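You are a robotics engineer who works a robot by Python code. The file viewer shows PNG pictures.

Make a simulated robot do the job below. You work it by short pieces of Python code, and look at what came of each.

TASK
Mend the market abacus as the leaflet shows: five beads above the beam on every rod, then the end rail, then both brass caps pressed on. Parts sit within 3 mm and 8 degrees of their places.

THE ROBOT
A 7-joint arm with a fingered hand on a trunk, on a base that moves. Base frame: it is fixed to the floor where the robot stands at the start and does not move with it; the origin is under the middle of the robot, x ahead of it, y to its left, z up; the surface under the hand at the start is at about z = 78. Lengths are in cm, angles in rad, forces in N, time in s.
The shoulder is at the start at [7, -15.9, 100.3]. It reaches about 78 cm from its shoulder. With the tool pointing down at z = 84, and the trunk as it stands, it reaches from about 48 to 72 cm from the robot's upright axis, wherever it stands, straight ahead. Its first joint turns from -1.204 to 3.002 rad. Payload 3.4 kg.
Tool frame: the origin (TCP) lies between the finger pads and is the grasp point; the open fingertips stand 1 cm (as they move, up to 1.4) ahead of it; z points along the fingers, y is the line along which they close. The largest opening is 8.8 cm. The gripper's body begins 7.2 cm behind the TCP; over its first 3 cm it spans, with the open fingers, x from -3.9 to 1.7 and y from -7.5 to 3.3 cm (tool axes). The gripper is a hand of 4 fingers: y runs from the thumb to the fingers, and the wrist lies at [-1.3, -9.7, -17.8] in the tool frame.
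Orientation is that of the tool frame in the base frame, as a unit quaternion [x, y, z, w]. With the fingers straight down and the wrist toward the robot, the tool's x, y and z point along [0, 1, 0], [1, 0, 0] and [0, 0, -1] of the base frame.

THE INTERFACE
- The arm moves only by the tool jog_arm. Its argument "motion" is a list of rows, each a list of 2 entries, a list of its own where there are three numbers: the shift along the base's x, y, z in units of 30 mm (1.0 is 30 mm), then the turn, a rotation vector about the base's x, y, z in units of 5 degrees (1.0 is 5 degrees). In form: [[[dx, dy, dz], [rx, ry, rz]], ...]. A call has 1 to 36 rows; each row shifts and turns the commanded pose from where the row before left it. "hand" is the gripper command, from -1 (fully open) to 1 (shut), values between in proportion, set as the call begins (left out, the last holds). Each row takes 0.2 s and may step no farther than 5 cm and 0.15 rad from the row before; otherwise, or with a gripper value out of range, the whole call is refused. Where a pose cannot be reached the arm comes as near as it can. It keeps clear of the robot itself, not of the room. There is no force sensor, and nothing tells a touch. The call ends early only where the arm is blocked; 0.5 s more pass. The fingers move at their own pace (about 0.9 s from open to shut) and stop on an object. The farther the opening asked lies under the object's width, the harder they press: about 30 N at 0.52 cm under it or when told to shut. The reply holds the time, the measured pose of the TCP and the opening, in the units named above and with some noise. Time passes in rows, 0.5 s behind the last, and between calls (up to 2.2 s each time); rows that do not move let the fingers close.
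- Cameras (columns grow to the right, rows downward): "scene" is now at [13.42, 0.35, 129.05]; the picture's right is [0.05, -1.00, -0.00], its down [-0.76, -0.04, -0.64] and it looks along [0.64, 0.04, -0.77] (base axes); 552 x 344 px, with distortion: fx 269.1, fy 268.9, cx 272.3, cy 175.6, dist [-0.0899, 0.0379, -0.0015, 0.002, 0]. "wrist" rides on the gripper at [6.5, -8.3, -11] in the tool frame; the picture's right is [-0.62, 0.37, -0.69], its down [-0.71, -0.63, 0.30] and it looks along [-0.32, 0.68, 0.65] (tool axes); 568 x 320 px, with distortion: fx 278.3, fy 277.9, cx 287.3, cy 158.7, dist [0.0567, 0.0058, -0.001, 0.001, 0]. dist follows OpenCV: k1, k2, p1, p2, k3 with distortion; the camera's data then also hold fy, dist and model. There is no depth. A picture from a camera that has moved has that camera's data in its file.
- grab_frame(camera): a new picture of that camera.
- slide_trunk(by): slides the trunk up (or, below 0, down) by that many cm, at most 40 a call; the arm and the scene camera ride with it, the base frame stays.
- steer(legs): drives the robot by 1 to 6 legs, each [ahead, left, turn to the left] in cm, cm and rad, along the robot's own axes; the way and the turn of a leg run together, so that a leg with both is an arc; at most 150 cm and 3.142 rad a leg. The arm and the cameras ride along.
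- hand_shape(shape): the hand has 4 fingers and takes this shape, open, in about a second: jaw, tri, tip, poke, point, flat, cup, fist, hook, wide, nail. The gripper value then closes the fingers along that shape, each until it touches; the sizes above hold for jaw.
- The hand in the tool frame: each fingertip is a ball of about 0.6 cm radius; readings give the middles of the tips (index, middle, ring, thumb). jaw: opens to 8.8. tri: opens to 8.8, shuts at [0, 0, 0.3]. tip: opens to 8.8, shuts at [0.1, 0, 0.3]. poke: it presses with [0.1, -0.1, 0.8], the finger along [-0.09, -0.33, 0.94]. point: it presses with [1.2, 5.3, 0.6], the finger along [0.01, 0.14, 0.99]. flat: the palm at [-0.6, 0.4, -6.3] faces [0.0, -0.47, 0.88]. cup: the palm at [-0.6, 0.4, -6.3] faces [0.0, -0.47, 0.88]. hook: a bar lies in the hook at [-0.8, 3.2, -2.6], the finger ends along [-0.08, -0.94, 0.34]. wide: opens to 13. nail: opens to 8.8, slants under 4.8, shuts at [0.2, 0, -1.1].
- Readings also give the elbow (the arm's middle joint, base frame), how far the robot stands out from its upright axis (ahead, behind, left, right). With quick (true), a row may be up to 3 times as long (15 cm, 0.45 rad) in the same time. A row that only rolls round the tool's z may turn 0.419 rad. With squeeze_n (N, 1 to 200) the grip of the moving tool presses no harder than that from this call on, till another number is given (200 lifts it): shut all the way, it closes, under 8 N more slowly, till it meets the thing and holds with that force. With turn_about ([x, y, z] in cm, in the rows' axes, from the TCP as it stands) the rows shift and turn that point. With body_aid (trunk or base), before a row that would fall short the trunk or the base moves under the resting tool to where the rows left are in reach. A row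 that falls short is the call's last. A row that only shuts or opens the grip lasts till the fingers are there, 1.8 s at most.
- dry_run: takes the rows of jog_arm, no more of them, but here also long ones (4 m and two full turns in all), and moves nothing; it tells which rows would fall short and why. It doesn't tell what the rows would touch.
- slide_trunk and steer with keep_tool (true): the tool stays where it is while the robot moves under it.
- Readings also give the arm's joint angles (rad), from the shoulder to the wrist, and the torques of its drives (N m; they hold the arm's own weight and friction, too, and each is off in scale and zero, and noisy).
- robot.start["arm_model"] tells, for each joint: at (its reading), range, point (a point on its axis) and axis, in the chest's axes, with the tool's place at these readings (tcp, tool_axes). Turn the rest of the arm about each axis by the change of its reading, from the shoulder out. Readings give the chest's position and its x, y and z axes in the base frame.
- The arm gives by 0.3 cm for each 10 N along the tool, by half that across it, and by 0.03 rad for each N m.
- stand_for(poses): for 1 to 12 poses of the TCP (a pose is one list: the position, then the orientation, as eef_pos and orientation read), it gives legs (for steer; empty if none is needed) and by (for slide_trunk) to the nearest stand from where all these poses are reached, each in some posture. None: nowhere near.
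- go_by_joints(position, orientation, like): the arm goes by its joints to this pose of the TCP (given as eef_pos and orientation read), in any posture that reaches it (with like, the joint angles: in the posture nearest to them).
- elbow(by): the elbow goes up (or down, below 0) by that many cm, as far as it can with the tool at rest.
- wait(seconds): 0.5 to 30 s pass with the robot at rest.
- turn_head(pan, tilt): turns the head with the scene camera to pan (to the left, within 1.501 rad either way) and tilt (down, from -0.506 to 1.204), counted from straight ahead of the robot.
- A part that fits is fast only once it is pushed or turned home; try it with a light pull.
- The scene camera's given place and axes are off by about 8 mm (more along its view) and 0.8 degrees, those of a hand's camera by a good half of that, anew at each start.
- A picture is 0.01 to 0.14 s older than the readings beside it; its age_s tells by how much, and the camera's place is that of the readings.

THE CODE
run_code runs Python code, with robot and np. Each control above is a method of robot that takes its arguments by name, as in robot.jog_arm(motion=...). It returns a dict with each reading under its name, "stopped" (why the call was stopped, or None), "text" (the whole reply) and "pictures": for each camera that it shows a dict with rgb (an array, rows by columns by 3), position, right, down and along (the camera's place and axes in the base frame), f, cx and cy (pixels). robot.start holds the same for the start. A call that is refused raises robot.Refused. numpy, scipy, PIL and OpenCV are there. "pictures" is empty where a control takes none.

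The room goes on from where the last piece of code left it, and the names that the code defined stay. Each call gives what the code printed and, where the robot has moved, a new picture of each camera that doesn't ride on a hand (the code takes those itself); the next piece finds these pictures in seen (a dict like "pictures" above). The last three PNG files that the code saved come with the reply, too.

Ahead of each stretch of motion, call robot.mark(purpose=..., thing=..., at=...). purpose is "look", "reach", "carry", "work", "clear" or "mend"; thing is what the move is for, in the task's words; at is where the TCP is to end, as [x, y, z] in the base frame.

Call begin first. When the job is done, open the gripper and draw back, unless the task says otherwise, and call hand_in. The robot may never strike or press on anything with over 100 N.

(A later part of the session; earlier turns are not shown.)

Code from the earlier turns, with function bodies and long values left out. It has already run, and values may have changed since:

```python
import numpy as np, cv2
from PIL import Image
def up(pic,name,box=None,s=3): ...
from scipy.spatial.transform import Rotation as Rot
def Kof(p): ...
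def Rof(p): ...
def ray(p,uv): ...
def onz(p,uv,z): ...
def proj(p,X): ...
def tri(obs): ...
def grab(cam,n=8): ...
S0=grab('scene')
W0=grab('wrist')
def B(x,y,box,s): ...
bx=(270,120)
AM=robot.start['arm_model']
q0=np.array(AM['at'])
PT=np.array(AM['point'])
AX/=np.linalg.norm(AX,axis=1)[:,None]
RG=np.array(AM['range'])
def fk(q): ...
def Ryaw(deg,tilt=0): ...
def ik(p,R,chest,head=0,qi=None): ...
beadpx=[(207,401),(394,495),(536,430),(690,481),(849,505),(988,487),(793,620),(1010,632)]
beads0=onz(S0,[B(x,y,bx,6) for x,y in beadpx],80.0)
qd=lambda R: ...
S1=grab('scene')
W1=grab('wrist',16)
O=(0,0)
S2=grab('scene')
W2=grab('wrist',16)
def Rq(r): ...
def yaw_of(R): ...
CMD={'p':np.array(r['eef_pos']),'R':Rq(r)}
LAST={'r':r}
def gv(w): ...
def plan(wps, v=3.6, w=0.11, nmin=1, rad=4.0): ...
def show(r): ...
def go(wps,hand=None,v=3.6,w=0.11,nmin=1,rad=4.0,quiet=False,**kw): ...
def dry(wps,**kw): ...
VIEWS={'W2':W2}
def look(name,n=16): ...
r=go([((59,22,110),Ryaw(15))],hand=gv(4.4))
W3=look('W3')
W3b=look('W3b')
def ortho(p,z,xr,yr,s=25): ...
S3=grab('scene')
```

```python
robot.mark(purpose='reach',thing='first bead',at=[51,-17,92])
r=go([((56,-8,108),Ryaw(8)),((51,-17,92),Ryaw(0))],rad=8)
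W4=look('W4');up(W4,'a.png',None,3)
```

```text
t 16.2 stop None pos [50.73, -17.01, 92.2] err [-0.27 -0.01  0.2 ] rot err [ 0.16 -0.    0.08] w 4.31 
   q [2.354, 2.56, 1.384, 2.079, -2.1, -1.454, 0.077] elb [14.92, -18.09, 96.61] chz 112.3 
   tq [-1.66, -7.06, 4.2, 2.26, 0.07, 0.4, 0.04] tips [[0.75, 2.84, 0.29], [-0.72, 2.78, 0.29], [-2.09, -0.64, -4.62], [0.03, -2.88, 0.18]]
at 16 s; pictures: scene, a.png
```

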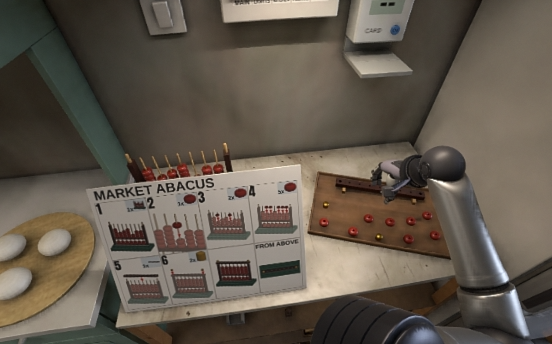

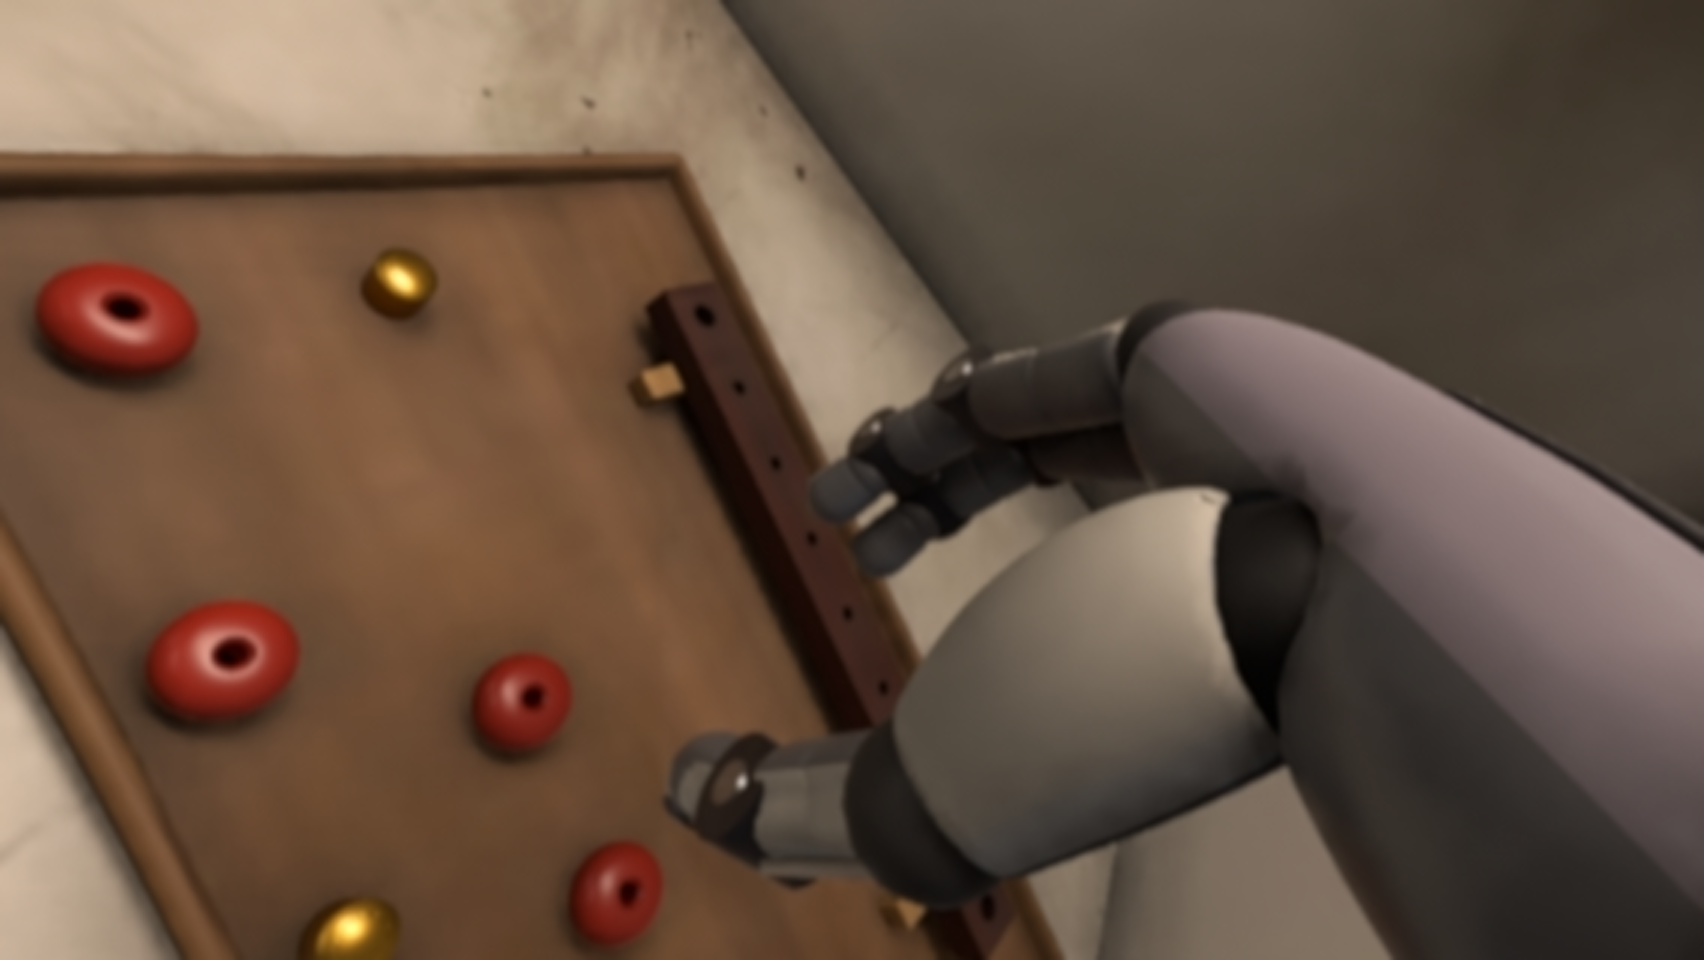

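```python
CH=np.array(r['chest position']);CA=np.array(r['chest axes']).T
def fkb(q,ch=None):
    ch=CH if ch is None else ch
    P,R,pts=fk(q);return CA@P+ch,CA@R,pts@CA.T+ch
def jac(q):
    P,R,_=fkb(q);J=np.zeros((6,7))
    for i in range(7):
        d=np.zeros(7);d[i]=1e-5;P2,R2,_=fkb(q+d);J[:3,i]=(P2-P)/1e-5;J[3:,i]=Rot.from_matrix(R2@R.T).as_rotvec()/1e-5
    return J
def track(q,p,R,rows,W=np.ones(7),k=0,qr=None):
    out=[];q=np.array(q,float)
    for dp,dr in rows:
        p=p+np.array(dp)*3;R=Rot.from_rotvec(np.radians(5)*np.array(dr)).as_matrix()@R
        for it in range(6):
            P,RR,_=fkb(q);e=np.r_[p-P,Rot.from_matrix(R@RR.T).as_rotvec()];J=jac(q);w=W.copy()
            for _ in range(3):
                Jw=J*w;Jp=(w[:,None]*np.linalg.pinv(Jw))
                dq=Jp@e
                if k: z=k*(qr-q)*(w>0);dq+=z-Jp@(J@z)
                bad=((q+dq>RG[:,1])|(q+dq<RG[:,0]))&(w>0)
                if not bad.any():break
                w[bad]=0
            q=np.clip(q+dq,RG[:,0],RG[:,1])
        out.append(q.copy())
    return np.array(out)
qa=np.array([2.913,0.134,0.291,1.525,-0.426,-0.824,0.389]);qb=np.array(W3['r']['joint angles']);qc=np.array(r['joint angles'])
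for q,rr in [(qa,W2['r']),(qb,W3['r']),(qc,r)]: print(fkb(q)[0],rr['eef_pos'],fkb(q)[2][3],rr['elbow'])
sv=dict(CMD)
CMD['p']=np.array(W2['r']['eef_pos']);CMD['R']=Rq(W2['r']);rows1=plan([((59,22,110),Ryaw(15))])[0]
print(track(qa,CMD['p'],CMD['R'],rows1)[-1],qb)
CMD['p']=np.array([59,22,110.]);CMD['R']=Ryaw(15);rows2=plan([((56,-8,108),Ryaw(8)),((51,-17,92),Ryaw(0))],rad=8)[0]
print(track(qb,CMD['p'],CMD['R'],rows2),qc)
CMD.update(sv)
d=robot.dry_run(motion=plan([((51,-17,79.5),Ryaw(-20))])[0]);print(d)
# self-motion at the present pose
q=qc.copy();P0,RR0,_=fkb(q);prev=None
for i in range(60):
    n=np.linalg.svd(jac(q))[2][-1]
    if prev is None: n*=-np.sign(n[1])
    else: n*=np.sign(n@prev)
    prev=n;q=q+0.15*n
    for it in range(3):
        P,RR,_=fkb(q);q=q+np.linalg.pinv(jac(q))@np.r_[P0-P,Rot.from_matrix(RR0@RR.T).as_rotvec()]
    if i%3==0: print(q,fkb(q)[2][3])
```

```text
[ 50.61  38.02 119.88] [50.62, 38.1, 119.74] [ 25.46   8.15 138.81] [25.52, 8.4, 139.02]
[ 58.91  22.15 110.31] [59.09, 22.14, 110.1] [ 31.71  -3.91 134.16] [31.78, -3.61, 134.18]
[ 50.74 -16.93  92.37] [50.73, -17.01, 92.2] [ 14.99 -18.02  96.5 ] [14.92, -18.09, 96.61]
[ 2.97  0.61  0.14  1.85 -1.21 -0.8   0.96] [ 2.96  0.64  0.17  1.84 -1.22 -0.83  0.96]
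[[ 2.95  0.85  0.3   1.87 -1.42 -1.01  1.01]
 [ 2.92  1.11  0.47  1.92 -1.61 -1.23  0.99]
 [ 2.91  1.34  0.6   1.97 -1.73 -1.41  0.93]
 [ 2.91  1.51  0.7   2.01 -1.81 -1.55  0.84]
 [ 2.91  1.66  0.79  2.03 -1.88 -1.66  0.74]
 [ 2.94  1.79  0.86  2.04 -1.94 -1.76  0.63]
 [ 2.95  1.89  0.94  2.04 -1.99 -1.84  0.52]
 [ 2.95  1.97  1.03  2.03 -2.04 -1.89  0.41]
 [ 2.93  2.06  1.12  2.02 -2.08 -1.93  0.3 ]
 [ 2.91  2.15  1.19  2.03 -2.13 -1.94  0.21]
 [ 2.87  2.24  1.25  2.04 -2.18 -1.93  0.13]
 [ 2.84  2.35  1.29  2.07 -2.23 -1.89  0.06]
 [ 2.8   2.45  1.32  2.08 -2.26 -1.84  0.  ]
 [ 2.78  2.54  1.34  2.08 -2.3  -1.78 -0.06]
 [ 2.44  2.54  1.37  2.07 -2.14 -1.53  0.06]
 [ 2.27  2.54  1.38  2.07 -2.07 -1.39  0.11]] [ 2.35  2.56  1.38  2.08 -2.1  -1.45  0.08]
{'stopped': None, 'text': 'every row is in reach\nfingertips at the last pose, as now bent (base frame): [[53.8, -17.2, 79.3], [53.3, -18.5, 79.3], [49.7, -18.7, 84.2], [48.2, -15.9, 79.4]]', 'every row is in reach': '', 'fingertips at the last pose, as now bent (base frame)': [[53.8, -17.2, 79.3], [53.3, -18.5, 79.3], [49.7, -18.7, 84.2], [48.2, -15.9, 79.4]], 'pictures': {}}
[ 2.25  2.54  1.39  2.08 -2.05 -1.38  0.12] [ 14.08 -19.15  98.44]
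[ 1.91  2.5   1.44  2.08 -1.92 -1.14  0.23] [ 12.3  -21.63 104.96]
[ 1.57  2.47  1.5   2.08 -1.8  -0.89  0.32] [ 12.02 -22.58 111.98]
[ 1.23  2.46  1.57  2.08 -1.68 -0.63  0.38] [ 13.22 -21.97 118.86]
[ 0.9   2.47  1.63  2.08 -1.54 -0.38  0.4 ] [ 15.71 -19.93 124.96]
[ 0.63  2.49  1.68  2.08 -1.3  -0.18  0.29] [ 18.58 -17.31 129.08]
[ 0.51  2.5   1.7   2.08 -0.98 -0.1   0.02] [ 19.98 -15.97 130.52]
[ 0.47  2.5   1.71  2.08 -0.65 -0.07 -0.28] [ 20.59 -15.39 131.06]
[ 0.44  2.51  1.71  2.08 -0.33 -0.06 -0.59] [ 20.97 -15.02 131.37]
[ 0.41  2.51  1.72  2.08 -0.01 -0.06 -0.9 ] [ 21.28 -14.72 131.61]
[ 0.39  2.51  1.72  2.08  0.32 -0.06 -1.22] [ 21.59 -14.42 131.84]
[ 0.36  2.52  1.72  2.08  0.64 -0.07 -1.53] [ 21.98 -14.04 132.11]
[ 0.32  2.52  1.73  2.08  0.97 -0.09 -1.83] [ 22.61 -13.41 132.52]
[ 0.21  2.54  1.74  2.08  1.29 -0.17 -2.11] [ 24.15 -11.88 133.33]
[-0.04  2.58  1.77  2.08  1.54 -0.38 -2.23] [ 28.08  -7.87 134.39]
[-0.36  2.63  1.78  2.08  1.69 -0.65 -2.2 ] [ 33.11  -2.54 133.68]
[-0.68  2.69  1.77  2.08  1.82 -0.92 -2.13] [ 37.77   2.63 130.57]
[-1.    2.74  1.74  2.08  1.95 -1.19 -2.03] [ 41.4    6.93 125.31]
[-1.31  2.79  1.69  2.08  2.09 -1.44 -1.91] [ 43.56   9.82 118.53]
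[-1.61  2.81  1.64  2.08  2.27 -1.67 -1.75] [ 44.01  10.99 111.09]
at 16 s; pictures: scene
```

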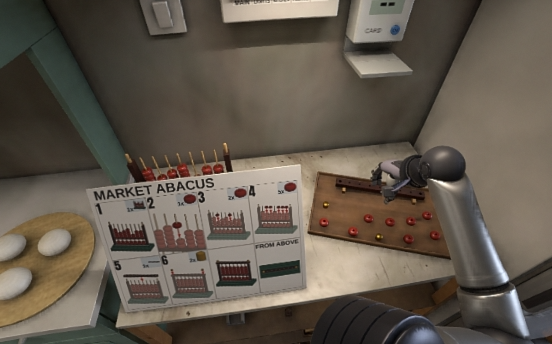

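```python
def jac(q):
    R=np.eye(3);t=np.zeros(3);ps=[];ax=[]
    for i in range(7):
        ps.append(R@PT[i]+t);ax.append(R@AX[i])
        Ri=cv2.Rodrigues(AX[i]*(q[i]-q0[i]))[0];t=t+R@(PT[i]-Ri@PT[i]);R=R@Ri
    P=R@np.array(AM['tcp'])+t;ax=np.array(ax)@CA.T;d=(P-np.array(ps))@CA.T
    return np.r_[np.cross(ax,d).T,ax.T]
LO=np.array([36,3.6,78.]);LU=np.array([15.3,0,26.]);LV=np.array([0,42.8,0])
def dleaf(X):
    X=np.atleast_2d(X)-LO;a=np.clip(X@LU/(LU@LU),0,1);b=np.clip(X@LV/(LV@LV),0,1)
    return np.linalg.norm(X-a[:,None]*LU-b[:,None]*LV,axis=1)
def seg(a,b,n=12): return a+(b-a)*np.linspace(0,1,n)[:,None]
def clear(q):
    P,R,pts=fkb(q);cam=P+R@np.array([6.5,-8.3,-11]);palm=P+R@np.array([-1,-2,-8])
    return np.array([dleaf(seg(pts[1],pts[3])).min()-6,dleaf(np.r_[seg(pts[3],pts[4]),seg(pts[4],pts[5])]).min()-5,dleaf(seg(pts[5],palm)).min()-5,dleaf(cam).min()-2.8,dleaf(seg(palm,P)).min()-3.5])
def sim(q,legs,p=None,R=None,verbose=True):
    sv=dict(CMD)
    if p is not None: CMD['p']=np.array(p,float);CMD['R']=R
    allq=[]
    for wps in legs:
        rows,p2,R2=plan(wps,rad=8);Q=track(q,CMD['p'],CMD['R'],rows);q=Q[-1];CMD['p']=p2;CMD['R']=R2;allq.append(Q)
        if verbose: print('  ->',p2,round(yaw_of(R2)),'q',q,'elb',fkb(q)[2][3],'clr',np.min([clear(x) for x in Q],0),'lim',round(min((Q-RG[:,0]).min(),(RG[:,1]-Q).min()),2),'err %.2f'%np.linalg.norm(fkb(q)[0]-p2),'dq %.2f'%np.abs(np.diff(Q,axis=0)).max())
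    CMD.update(sv);return q
def carry(b,yaw,y): return [((b[0]+2,b[1]+1,90),Ryaw(yaw*.8)),((64,-2,102),Ryaw(yaw*.3)),((66,12,104),Ryaw(0)),((66,y,102),Ryaw(0))]
def back(b,yaw): return [((66,12,104),Ryaw(0)),((64,-2,102),Ryaw(yaw*.3)),((b[0]+2,b[1]+1,90),Ryaw(yaw*.8)),((b[0],b[1],80),Ryaw(yaw))]
print('A');qA=sim(qc,[[((51,-17,80),Ryaw(-20))],carry((51,-17),-20,28)])
print('B')
for qi in [[2.4,0,-.3,1.6,-.2,-.3,.7],[2.6,0.2,-.2,1.6,-.5,-.4,.7],[2.2,-.1,-.5,1.6,.1,-.3,.5]]:
    q,e,pts=ik((66,28,102),Ryaw(0),CH,np.degrees(.64),qi=np.array(qi));print(q,pts[3])
    legs=[]
    for i,yaw,y in [(3,-20,37),(4,-20,28),(5,-20,37),(7,-20,34),(6,-20,28),(1,50,25),(0,18,22)]:
        legs+=[back(beads0[i],yaw),carry(beads0[i],yaw,y)]
    sim(q,legs,(66,28,102),Ryaw(0))
```

```text
A
  -> [ 51. -17.  80.] -20 q [ 2.13  2.56  0.99  2.03 -2.49 -1.04  0.7 ] elb [ 12.48 -19.4   99.27] clr [27.23 14.21 14.17  8.95 17.86] lim 0.0 err 0.00 dq 0.17
  -> [ 66.  28. 102.] 0 q [ 1.99  0.88  1.2   1.49 -1.92 -1.34  1.28] elb [ 43.27   0.43 119.57] clr [11.8  10.47  7.3   2.65  8.78] lim 0.02 err 0.00 dq 0.11
B
[ 2.47 -0.06 -0.27  1.49 -0.21 -0.45  0.69] [ 31.51  17.63 132.61]
  -> [ 48.83 -22.87  80.  ] -20 q [ 2.69  0.93 -1.29  1.92  2.32 -0.58 -2.61] elb [ 36.53  -9.98 124.97] clr [22.37 11.22  7.65  3.99  8.85] lim 0.0 err 0.00 dq 0.77
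  -> [ 66.  37. 102.] 0 q [ 2.2  -0.4  -0.62  1.18  0.49 -0.67  0.42] elb [ 29.23  26.2  125.99] clr [22.95 11.23  7.61  4.11  8.86] lim 0.0 err 0.00 dq 0.32
  -> [ 48.   -28.68  80.  ] -20 q [ 2.95  1.04 -1.52  1.74  2.03 -0.51 -2.46] elb [ 33.7  -13.86 123.84] clr [24.41 11.49  7.81  4.91  8.93] lim 0.0 err 0.00 dq 0.54
  -> [ 66.  28. 102.] 0 q [ 2.3  -0.39 -0.7   1.49  0.82 -0.56 -0.02] elb [ 28.28  25.02 128.39] clr [24.8  11.5   7.8   4.92  8.93] lim 0.01 err 0.00 dq 0.20
  -> [ 49.06 -34.31  80.  ] -20 q [ 2.96  1.15 -1.61  1.47  1.72 -0.53 -2.11] elb [ 33.67 -15.3  121.1 ] clr [23.85 11.61  7.92  5.52  9.09] lim 0.01 err 0.00 dq 0.43
  -> [ 66.  37. 102.] 0 q [ 2.2  -0.4  -0.62  1.18  0.49 -0.67  0.42] elb [ 29.24  26.19 126.  ] clr [24.08 11.56  7.94  5.52  9.1 ] lim 0.01 err 0.00 dq 0.21
  -> [ 42.77 -33.06  80.  ] -20 q [ 2.96  1.1  -1.74  1.68  1.9  -0.7  -2.33] elb [ 33.24 -15.02 122.47] clr [24.46 11.58  7.82  5.09  8.92] lim 0.01 err 0.00 dq 0.56
  -> [ 66.  34. 102.] 0 q [ 2.25 -0.39 -0.62  1.3   0.56 -0.61  0.3 ] elb [ 28.79  25.64 127.19] clr [24.72 11.56  7.77  5.07  8.9 ] lim 0.01 err 0.00 dq 0.21
  -> [ 42.97 -25.33  80.  ] -20 q [ 2.92  0.97 -1.57  1.98  2.2  -0.67 -2.67] elb [ 33.69 -12.92 125.29] clr [24.7  11.36  7.56  4.34  8.69] lim 0.0 err 0.00 dq 0.77
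  -> [ 66.  28. 102.] 0 q [ 2.31 -0.38 -0.69  1.49  0.8  -0.55 -0.01] elb [ 28.35  24.84 128.57] clr [25.13 11.34  7.51  4.2   8.72] lim 0.0 err 0.00 dq 0.26
  -> [ 47.67 -11.67  80.  ] 50 q [ 2.95  0.99 -1.3   1.86  1.11 -0.69 -2.68] elb [ 33.93 -12.88 125.01] clr [24.47 11.72  7.31  4.98  8.41] lim 0.0 err 0.00 dq 0.46
  -> [ 66.  25. 102.] 0 q [ 2.3  -0.39 -0.76  1.57  0.97 -0.56 -0.2 ] elb [ 28.31  24.84 128.6 ] clr [24.89 11.56  7.25  4.84  8.45] lim 0.0 err 0.00 dq 0.19
  -> [51.71 -4.87 80.  ] 18 q [ 2.52  0.76 -0.88  2.11  2.21 -0.65 -2.92] elb [ 38.93  -4.2  126.48] clr [20.53  7.89  4.07  0.95  6.02] lim 0.01 err 0.00 dq 0.62
  -> [ 66.  22. 102.] 0 q [ 2.28 -0.4  -0.86  1.63  1.15 -0.6  -0.39] elb [ 28.5   25.04 128.21] clr [21.45  7.92  3.98  0.97  5.98] lim 0.01 err 0.00 dq 0.48
[ 2.49  0.02 -0.19  1.49 -0.45 -0.47  0.86] [ 32.44  15.8  132.94]
  -> [ 48.83 -22.87  80.  ] -20 q [ 2.69  0.93 -1.29  1.92  2.32 -0.58 -2.61] elb [ 36.52  -9.99 124.98] clr [22.37 11.22  7.65  3.99  8.85] lim 0.0 err 0.00 dq 0.78
  -> [ 66.  37. 102.] 0 q [ 2.2  -0.4  -0.62  1.18  0.49 -0.67  0.42] elb [ 29.23  26.2  125.99] clr [22.96 11.23  7.61  4.11  8.86] lim 0.0 err 0.00 dq 0.32
  -> [ 48.   -28.68  80.  ] -20 q [ 2.95  1.04 -1.52  1.74  2.03 -0.51 -2.46] elb [ 33.7  -13.86 123.84] clr [24.41 11.49  7.81  4.91  8.93] lim 0.0 err 0.00 dq 0.54
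  -> [ 66.  28. 102.] 0 q [ 2.3  -0.39 -0.7   1.49  0.82 -0.56 -0.02] elb [ 28.28  25.02 128.39] clr [24.8  11.5   7.8   4.92  8.93] lim 0.01 err 0.00 dq 0.20
  -> [ 49.06 -34.31  80.  ] -20 q [ 2.96  1.15 -1.61  1.47  1.72 -0.53 -2.11] elb [ 33.67 -15.3  121.1 ] clr [23.85 11.61  7.92  5.52  9.09] lim 0.01 err 0.00 dq 0.43
  -> [ 66.  37. 102.] 0 q [ 2.2  -0.4  -0.62  1.18  0.49 -0.67  0.42] elb [ 29.24  26.19 126.  ] clr [24.08 11.56  7.94  5.52  9.1 ] lim 0.01 err 0.00 dq 0.21
  -> [ 42.77 -33.06  80.  ] -20 q [ 2.96  1.1  -1.74  1.68  1.9  -0.7  -2.33] elb [ 33.24 -15.02 122.47] clr [24.46 11.58  7.82  5.09  8.92] lim 0.01 err 0.00 dq 0.56
  -> [ 66.  34. 102.] 0 q [ 2.25 -0.39 -0.62  1.3   0.56 -0.61  0.3 ] elb [ 28.79  25.64 127.19] clr [24.72 11.56  7.77  5.07  8.9 ] lim 0.01 err 0.00 dq 0.21
  -> [ 42.97 -25.33  80.  ] -20 q [ 2.92  0.97 -1.57  1.98  2.2  -0.67 -2.67] elb [ 33.69 -12.92 125.29] clr [24.7  11.36  7.56  4.34  8.69] lim 0.0 err 0.00 dq 0.77
  -> [ 66.  28. 102.] 0 q [ 2.31 -0.38 -0.69  1.49  0.8  -0.55 -0.01] elb [ 28.35  24.84 128.57] clr [25.13 11.34  7.51  4.2   8.72] lim 0.0 err 0.00 dq 0.26
  -> [ 47.67 -11.67  80.  ] 50 q [ 2.95  0.99 -1.3   1.86  1.11 -0.69 -2.68] elb [ 33.93 -12.88 125.01] clr [24.47 11.72  7.31  4.98  8.41] lim 0.0 err 0.00 dq 0.46
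  -> [ 66.  25. 102.] 0 q [ 2.3  -0.39 -0.76  1.57  0.97 -0.56 -0.2 ] elb [ 28.31  24.84 128.6 ] clr [24.89 11.56  7.25  4.84  8.45] lim 0.0 err 0.00 dq 0.19
  -> [51.71 -4.87 80.  ] 18 q [ 2.52  0.76 -0.88  2.11  2.21 -0.65 -2.92] elb [ 38.93  -4.2  126.48] clr [20.53  7.89  4.07  0.95  6.02] lim 0.01 err 0.00 dq 0.62
  -> [ 66.  22. 102.] 0 q [ 2.28 -0.4  -0.86  1.63  1.15 -0.6  -0.39] elb [ 28.5   25.04 128.21] clr [21.45  7.92  3.98  0.97  5.98] lim 0.01 err 0.00 dq 0.48
[ 2.44 -0.16 -0.39  1.49  0.11 -0.44  0.45] [ 30.45  19.85 131.87]
  -> [ 48.83 -22.87  80.  ] -20 q [ 2.68  0.93 -1.28  1.92  2.32 -0.58 -2.6 ] elb [ 36.61  -9.91 124.95] clr [22.29 11.23  7.65  3.99  8.85] lim 0.0 err 0.00 dq 0.83
  -> [ 66.  37. 102.] 0 q [ 2.2  -0.4  -0.62  1.18  0.49 -0.67  0.42] elb [ 29.23  26.2  125.99] clr [22.88 11.23  7.61  4.11  8.86] lim 0.0 err 0.00 dq 0.32
  -> [ 48.   -28.68  80.  ] -20 q [ 2.95  1.04 -1.52  1.74  2.03 -0.51 -2.46] elb [ 33.7  -13.86 123.84] clr [24.41 11.49  7.81  4.91  8.93] lim 0.0 err 0.00 dq 0.54
  -> [ 66.  28. 102.] 0 q [ 2.3  -0.39 -0.7   1.49  0.82 -0.56 -0.02] elb [ 28.28  25.02 128.39] clr [24.8  11.5   7.8   4.92  8.93] lim 0.01 err 0.00 dq 0.20
  -> [ 49.06 -34.31  80.  ] -20 q [ 2.96  1.15 -1.61  1.47  1.72 -0.53 -2.11] elb [ 33.67 -15.3  121.1 ] clr [23.85 11.61  7.92  5.52  9.09] lim 0.01 err 0.00 dq 0.43
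  -> [ 66.  37. 102.] 0 q [ 2.2  -0.4  -0.62  1.18  0.49 -0.67  0.42] elb [ 29.24  26.19 126.  ] clr [24.08 11.56  7.94  5.52  9.1 ] lim 0.01 err 0.00 dq 0.21
  -> [ 42.77 -33.06  80.  ] -20 q [ 2.96  1.1  -1.74  1.68  1.9  -0.7  -2.33] elb [ 33.24 -15.02 122.47] clr [24.46 11.58  7.82  5.09  8.92] lim 0.01 err 0.00 dq 0.56
  -> [ 66.  34. 102.] 0 q [ 2.25 -0.39 -0.62  1.3   0.56 -0.61  0.3 ] elb [ 28.79  25.64 127.19] clr [24.72 11.56  7.77  5.07  8.9 ] lim 0.01 err 0.00 dq 0.21
  -> [ 42.97 -25.33  80.  ] -20 q [ 2.92  0.97 -1.57  1.98  2.2  -0.67 -2.67] elb [ 33.69 -12.92 125.29] clr [24.7  11.36  7.56  4.34  8.69] lim 0.0 err 0.00 dq 0.77
  -> [ 66.  28. 102.] 0 q [ 2.31 -0.38 -0.69  1.49  0.8  -0.55 -0.01] elb [ 28.35  24.84 128.57] clr [25.13 11.34  7.51  4.2   8.72] lim 0.0 err 0.00 dq 0.26
  -> [ 47.67 -11.67  80.  ] 50 q [ 2.95  0.99 -1.3   1.86  1.11 -0.69 -2.68] elb [ 33.93 -12.88 125.01] clr [24.47 11.72  7.31  4.98  8.41] lim 0.0 err 0.00 dq 0.46
  -> [ 66.  25. 102.] 0 q [ 2.3  -0.39 -0.76  1.57  0.97 -0.56 -0.2 ] elb [ 28.31  24.84 128.6 ] clr [24.89 11.56  7.25  4.84  8.45] lim 0.0 err 0.00 dq 0.19
  -> [51.71 -4.87 80.  ] 18 q [ 2.52  0.76 -0.88  2.11  2.21 -0.65 -2.92] elb [ 38.93  -4.2  126.48] clr [20.53  7.89  4.07  0.95  6.02] lim 0.01 err 0.00 dq 0.62
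  -> [ 66.  22. 102.] 0 q [ 2.28 -0.4  -0.86  1.63  1.15 -0.6  -0.39] elb [ 28.5   25.04 128.21] clr [21.45  7.92  3.98  0.97  5.98] lim 0.01 err 0.00 dq 0.48
at 16 s; pictures: none, as the robot has not moved
```

```python
legs=[[((51,-17,80),Ryaw(-15))],carry((51,-17),-15,28)]
for i,yaw,y in [(3,-15,37),(4,-15,28),(5,-15,37),(7,-15,34),(6,10,28),(1,50,25),(0,18,22)]:
    legs+=[back(beads0[i],yaw),carry(beads0[i],yaw,y)]
qq=sim(qc,legs)
def blob(p,uv,rad=5,dark=True,ch=0):
    # centroid of a dark hole, against the ring round it
    im=p['rgbf'][...,ch];u,v=uv
    for it in range(4):
        x0,y0=int(round(u)),int(round(v));R=int(np.ceil(rad))+1
        ys,xs=np.mgrid[max(0,y0-R):min(im.shape[0],y0+R+1),max(0,x0-R):min(im.shape[1],x0+R+1)]
        a=im[ys,xs]*(1 if dark else -1);d=np.hypot(xs-u,ys-v);m=d<=rad
        lo=a[m].min();hi=np.percentile(a[(d>rad-1.2)&(d<rad+.8)],25);th=lo+.7*(hi-lo)
        w=np.clip((th-a)/(.4*(hi-lo)),0,1)*m;u=(w*xs).sum()/w.sum();v=(w*ys).sum()/w.sum()
    return np.array([u,v])
up(W3,'a.png',(100,0,280,240),7)
up(W2,'b.png',(180,160,300,320),9)
```

```text
-> [ 51. -17.  80.] -15 q [ 2.09  2.55  1.01  2.01 -2.41 -0.98  0.6 ] elb [ 12.32 -19.79 100.09] clr [27.22 15.05 14.91  9.4  17.87] lim 0.01 err 0.00 dq 0.18
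  -> [ 66.  28. 102.] 0 q [ 1.96  0.88  1.25  1.49 -1.94 -1.36  1.28] elb [ 43.41   0.37 118.97] clr [11.22 10.41  7.37  2.82  8.79] lim 0.03 err 0.00 dq 0.11
  -> [ 48.83 -22.87  80.  ] -15 q [ 1.83  2.54  1.09  1.9  -2.2  -0.75  0.52] elb [ 10.77 -21.46 105.4 ] clr [11.51 10.43  7.71  4.13  8.86] lim 0.03 err 0.00 dq 0.35
  -> [ 66.  37. 102.] 0 q [ 1.69  0.59  1.62  1.18 -2.13 -1.49  1.22] elb [ 44.15   9.37 115.38] clr [7.19 7.74 7.66 4.17 8.88] lim 0.03 err 0.00 dq 0.12
  -> [ 48.   -28.68  80.  ] -15 q [ 1.86  2.56  1.14  1.71 -1.98 -0.71  0.21] elb [ 10.5  -21.29 104.98] clr [7.17 7.74 7.84 5.03 8.94] lim 0.01 err 0.00 dq 0.12
  -> [ 66.  28. 102.] 0 q [ 1.66  0.9   1.67  1.49 -2.13 -1.52  1.2 ] elb [ 44.17   0.54 114.43] clr [7.   7.09 7.83 5.04 8.94] lim 0.01 err 0.00 dq 0.11
  -> [ 49.06 -34.31  80.  ] -15 q [ 1.9   2.47  1.17  1.44 -1.76 -0.71 -0.07] elb [ 13.18 -21.69 104.72] clr [7.45 7.16 7.96 5.53 9.11] lim 0.1 err 0.00 dq 0.11
  -> [ 66.  37. 102.] 0 q [ 1.64  0.58  1.71  1.18 -2.19 -1.52  1.19] elb [ 44.22   9.51 114.45] clr [6.3  6.88 7.98 5.53 9.11] lim 0.1 err 0.00 dq 0.12
  -> [ 42.77 -33.06  80.  ] -15 q [ 1.39  2.5   1.06  1.65 -1.4  -0.3  -0.07] elb [ 10.98 -22.29 114.64] clr [6.28 6.88 7.87 5.19 8.93] lim 0.0 err 0.00 dq 0.52
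  -> [ 66.  34. 102.] 0 q [ 1.31  0.58  2.28  1.3  -2.57 -1.73  1.  ] elb [ 44.01   8.95 107.75] clr [1.8  1.53 7.82 5.13 8.92] lim 0.0 err 0.00 dq 0.35
  -> [ 42.97 -25.33  80.  ] 10 q [ 1.32  2.49  1.06  1.79 -0.86 -0.32 -0.86] elb [ 11.48 -22.23 116.1 ] clr [1.78 1.51 7.83 4.98 8.82] lim 0.01 err 0.00 dq 0.49
  -> [ 66.  28. 102.] 0 q [ 1.39  2.17  1.92  1.87  1.74  1.3  -2.61] elb [ 20.68 -22.42 115.74] clr [13.34  5.62 -3.15  1.84 -1.8 ] lim 0.0 err 39.68 dq 5.00
  -> [ 47.67 -11.67  80.  ] 50 q [ 1.46  2.23  1.7   2.07  1.57  0.9  -2.93] elb [ 18.95 -22.77 114.23] clr [4.07 2.78 7.31 4.98 8.22] lim 0.01 err 19.78 dq 1.23
  -> [ 66.  25. 102.] 0 q [ 1.45  0.97  1.97  1.57  0.9   1.61 -2.03] elb [ 43.83  -1.45 111.26] clr [5.58 4.68 7.41 4.84 8.35] lim 0.07 err 0.00 dq 0.23
  -> [51.71 -4.87 80.  ] 18 q [ 1.31  2.1   1.2   2.11  0.81  0.44 -2.33] elb [ 22.45 -22.24 114.27] clr [6.34 4.92 4.07 0.95 6.02] lim 0.34 err 0.00 dq 0.13
  -> [ 66.  22. 102.] 0 q [ 1.34  1.04  2.11  1.63  0.88  1.63 -2.09] elb [ 43.12  -3.65 110.07] clr [6.5  4.17 3.98 0.97 5.98] lim 0.33 err 0.00 dq 0.13
at 16 s; pictures: a.png, b.png
```

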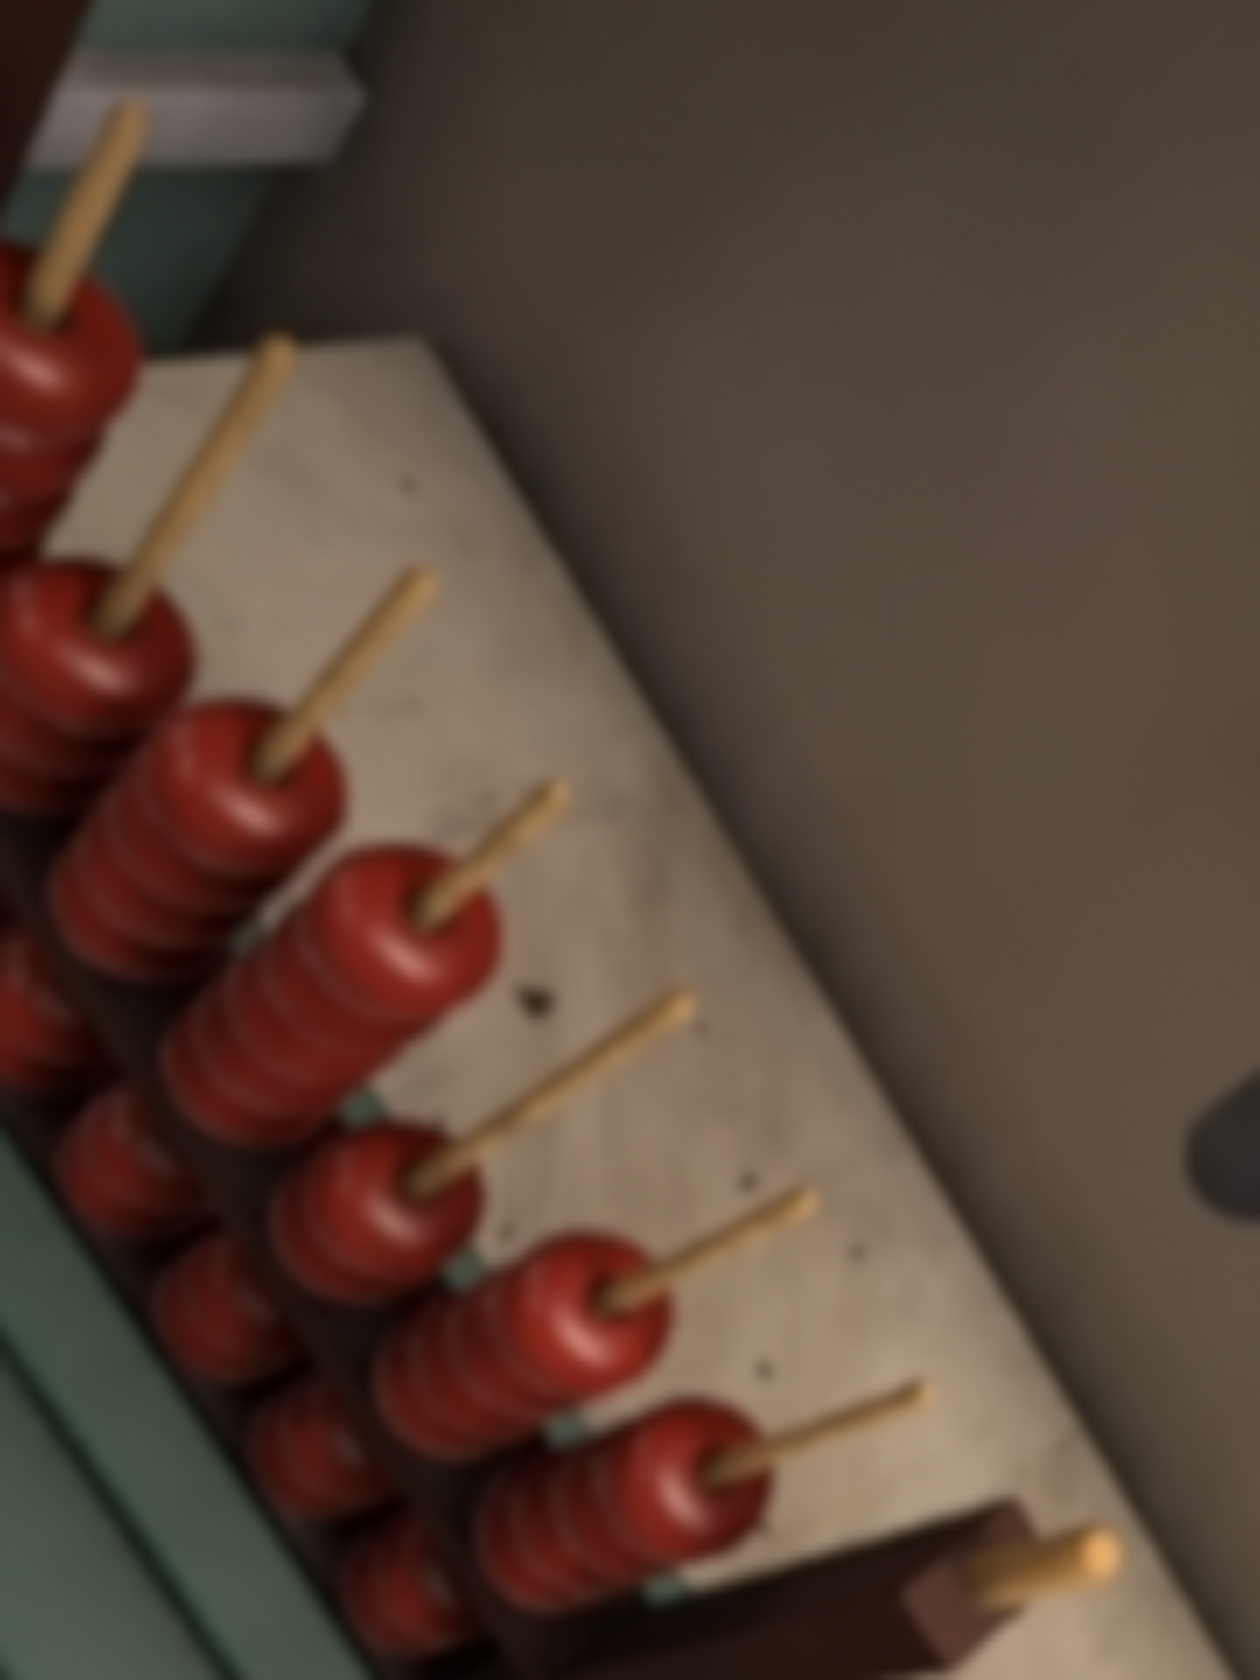

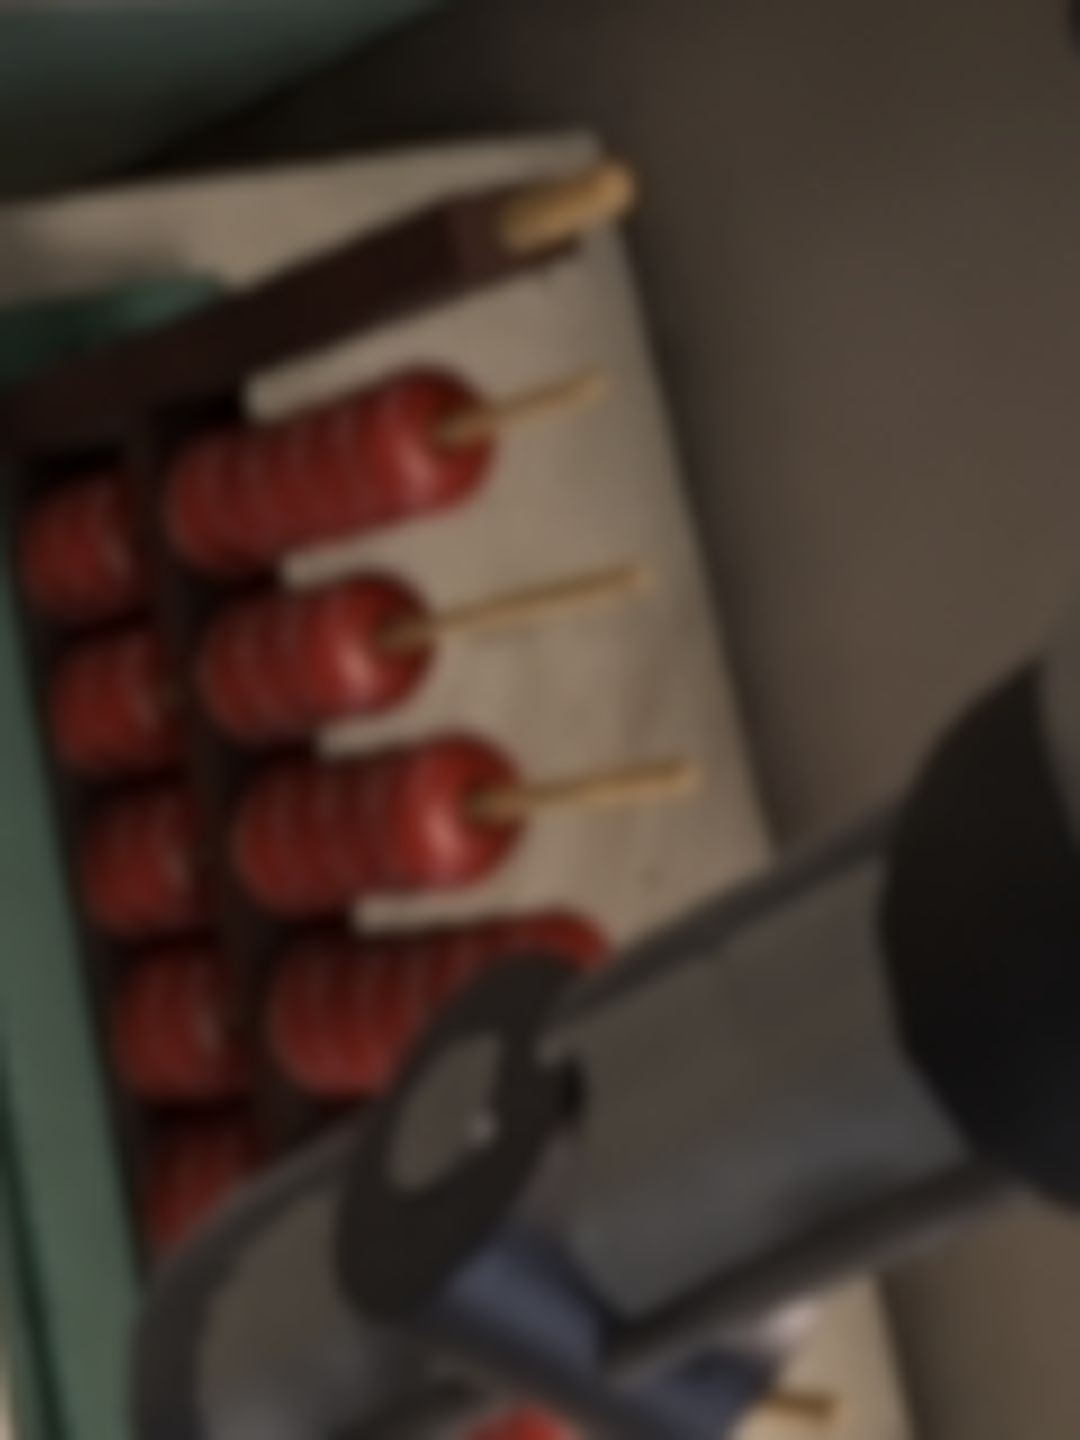

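```python
S4=grab('scene')
VIEWS.update(W0=W0,W1=W1,S0=S0,S1=S1,S4=S4)
OBS=[]  # view, point, uv, sigma
def add(v,d,box=O,s=1,rad=None,sig=.4,ch=0):
    for k,xy in d.items():
        uv=np.array(B(*xy,box,s))
        if rad: uv=blob(VIEWS[v],uv,rad if np.isscalar(rad) else rad[k],ch=ch)
        OBS[:]=[o for o in OBS if not(o[0]==v and o[1]==k)]
        OBS.append((v,k,uv,sig))
add('W4',dict(b0=(123,307),b1=(233,653)),O,3,10,.3);add('W4',dict(b2=(533,696),b3=(629,891)),O,3,7,.3)
add('W4',dict(h0=(704,316),h8=(988,907)),O,3,5.5,.3);add('W4',dict(h1=(739,387),h2=(775,463),h3=(812,538),h4=(847,613),h5=(883,688)),O,3,4,.3)
add('W0',dict(b0=(106,475),b1=(148,630),b2=(289,624)),O,2,6,.3);add('W0',dict(h0=(390,401),h1=(407,437),h2=(425,474),h3=(444,512)),O,2,3.8,.3)
add('W1',dict(b0=(73,499),b1=(105,623),b2=(226,617)),O,2,5,.3);add('W1',dict(h0=(322,430),h1=(337,460),h2=(352,491),h3=(367,523),h4=(383,554),h5=(398,585)),O,2,3.3,.3)
add('S0',{'b%d'%i:p for i,p in enumerate(beadpx)},bx,6,2.5,.25)
add('S0',{'h%d'%i:p for i,p in enumerate([(400,162),(463,183),(533,204),(603,226),(675,247),(749,270),(823,292),(899,316),(970,337)])},bx,6,2.5,.3)
add('W3',dict(r1=(128,117),r2=(279,353),r3=(421,582),r4=(555,794),r5=(682,1002),r6=(805,1203),r7=(921,1393),r8=(1098,1553)),(100,0),7,None,.5)
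add('W2',dict(r0=(611,188),r1=(594,381),r2=(640,577),r3=(686,771)),(180,160),9,None,.5)
add('S1',dict(r0=(110,92),r1=(237,157),r2=(345,168),r3=(458,183),r4=(573,197),r5=(690,210),r6=(809,222),r7=(931,237),r8=(1037,193)),(140,20),10,None,.4)
add('S4',dict(r0=(100,808),r1=(184,826),r2=(259,820),r3=(333,811),r4=(406,803),r5=(480,796),r6=(553,789),r7=(626,778),r8=(692,745)),(110,20),6,None,.5)
# nominal camera-in-tool transform
Tc=[];
for v in ['W2','W3','W4']:
    p=VIEWS[v];R=Rq(p['r']);Tc.append(np.r_[R.T@(p['position']-np.array(p['r']['eef_pos'])),Rot.from_matrix(R.T@Rof(p)).as_rotvec()])
print(np.round(Tc,4).tolist())
p=W4;R=Rq(p['r']);print(proj(p,np.array(p['r']['fingertips'])@R.T+p['r']['eef_pos'])*3+1)
up(W4,'a.png',(210,120,330,300),7);up(S4,'b.png',(300,160,460,260),8);up(S1,'c.png',(300,90,480,240),7)
```

```text
[[6.6243, -8.2456, -11.0208, -0.7862, 0.7617, 2.2407], [6.7305, -8.335, -11.0135, -0.7817, 0.7636, 2.2407], [6.6432, -8.2606, -11.1413, -0.7867, 0.7641, 2.241]]
[[ 853.03  511.9 ]
 [ 895.9   563.2 ]
 [1115.46  711.75]
 [ 749.69  781.38]]
at 16 s; pictures: a.png, b.png, c.png
```

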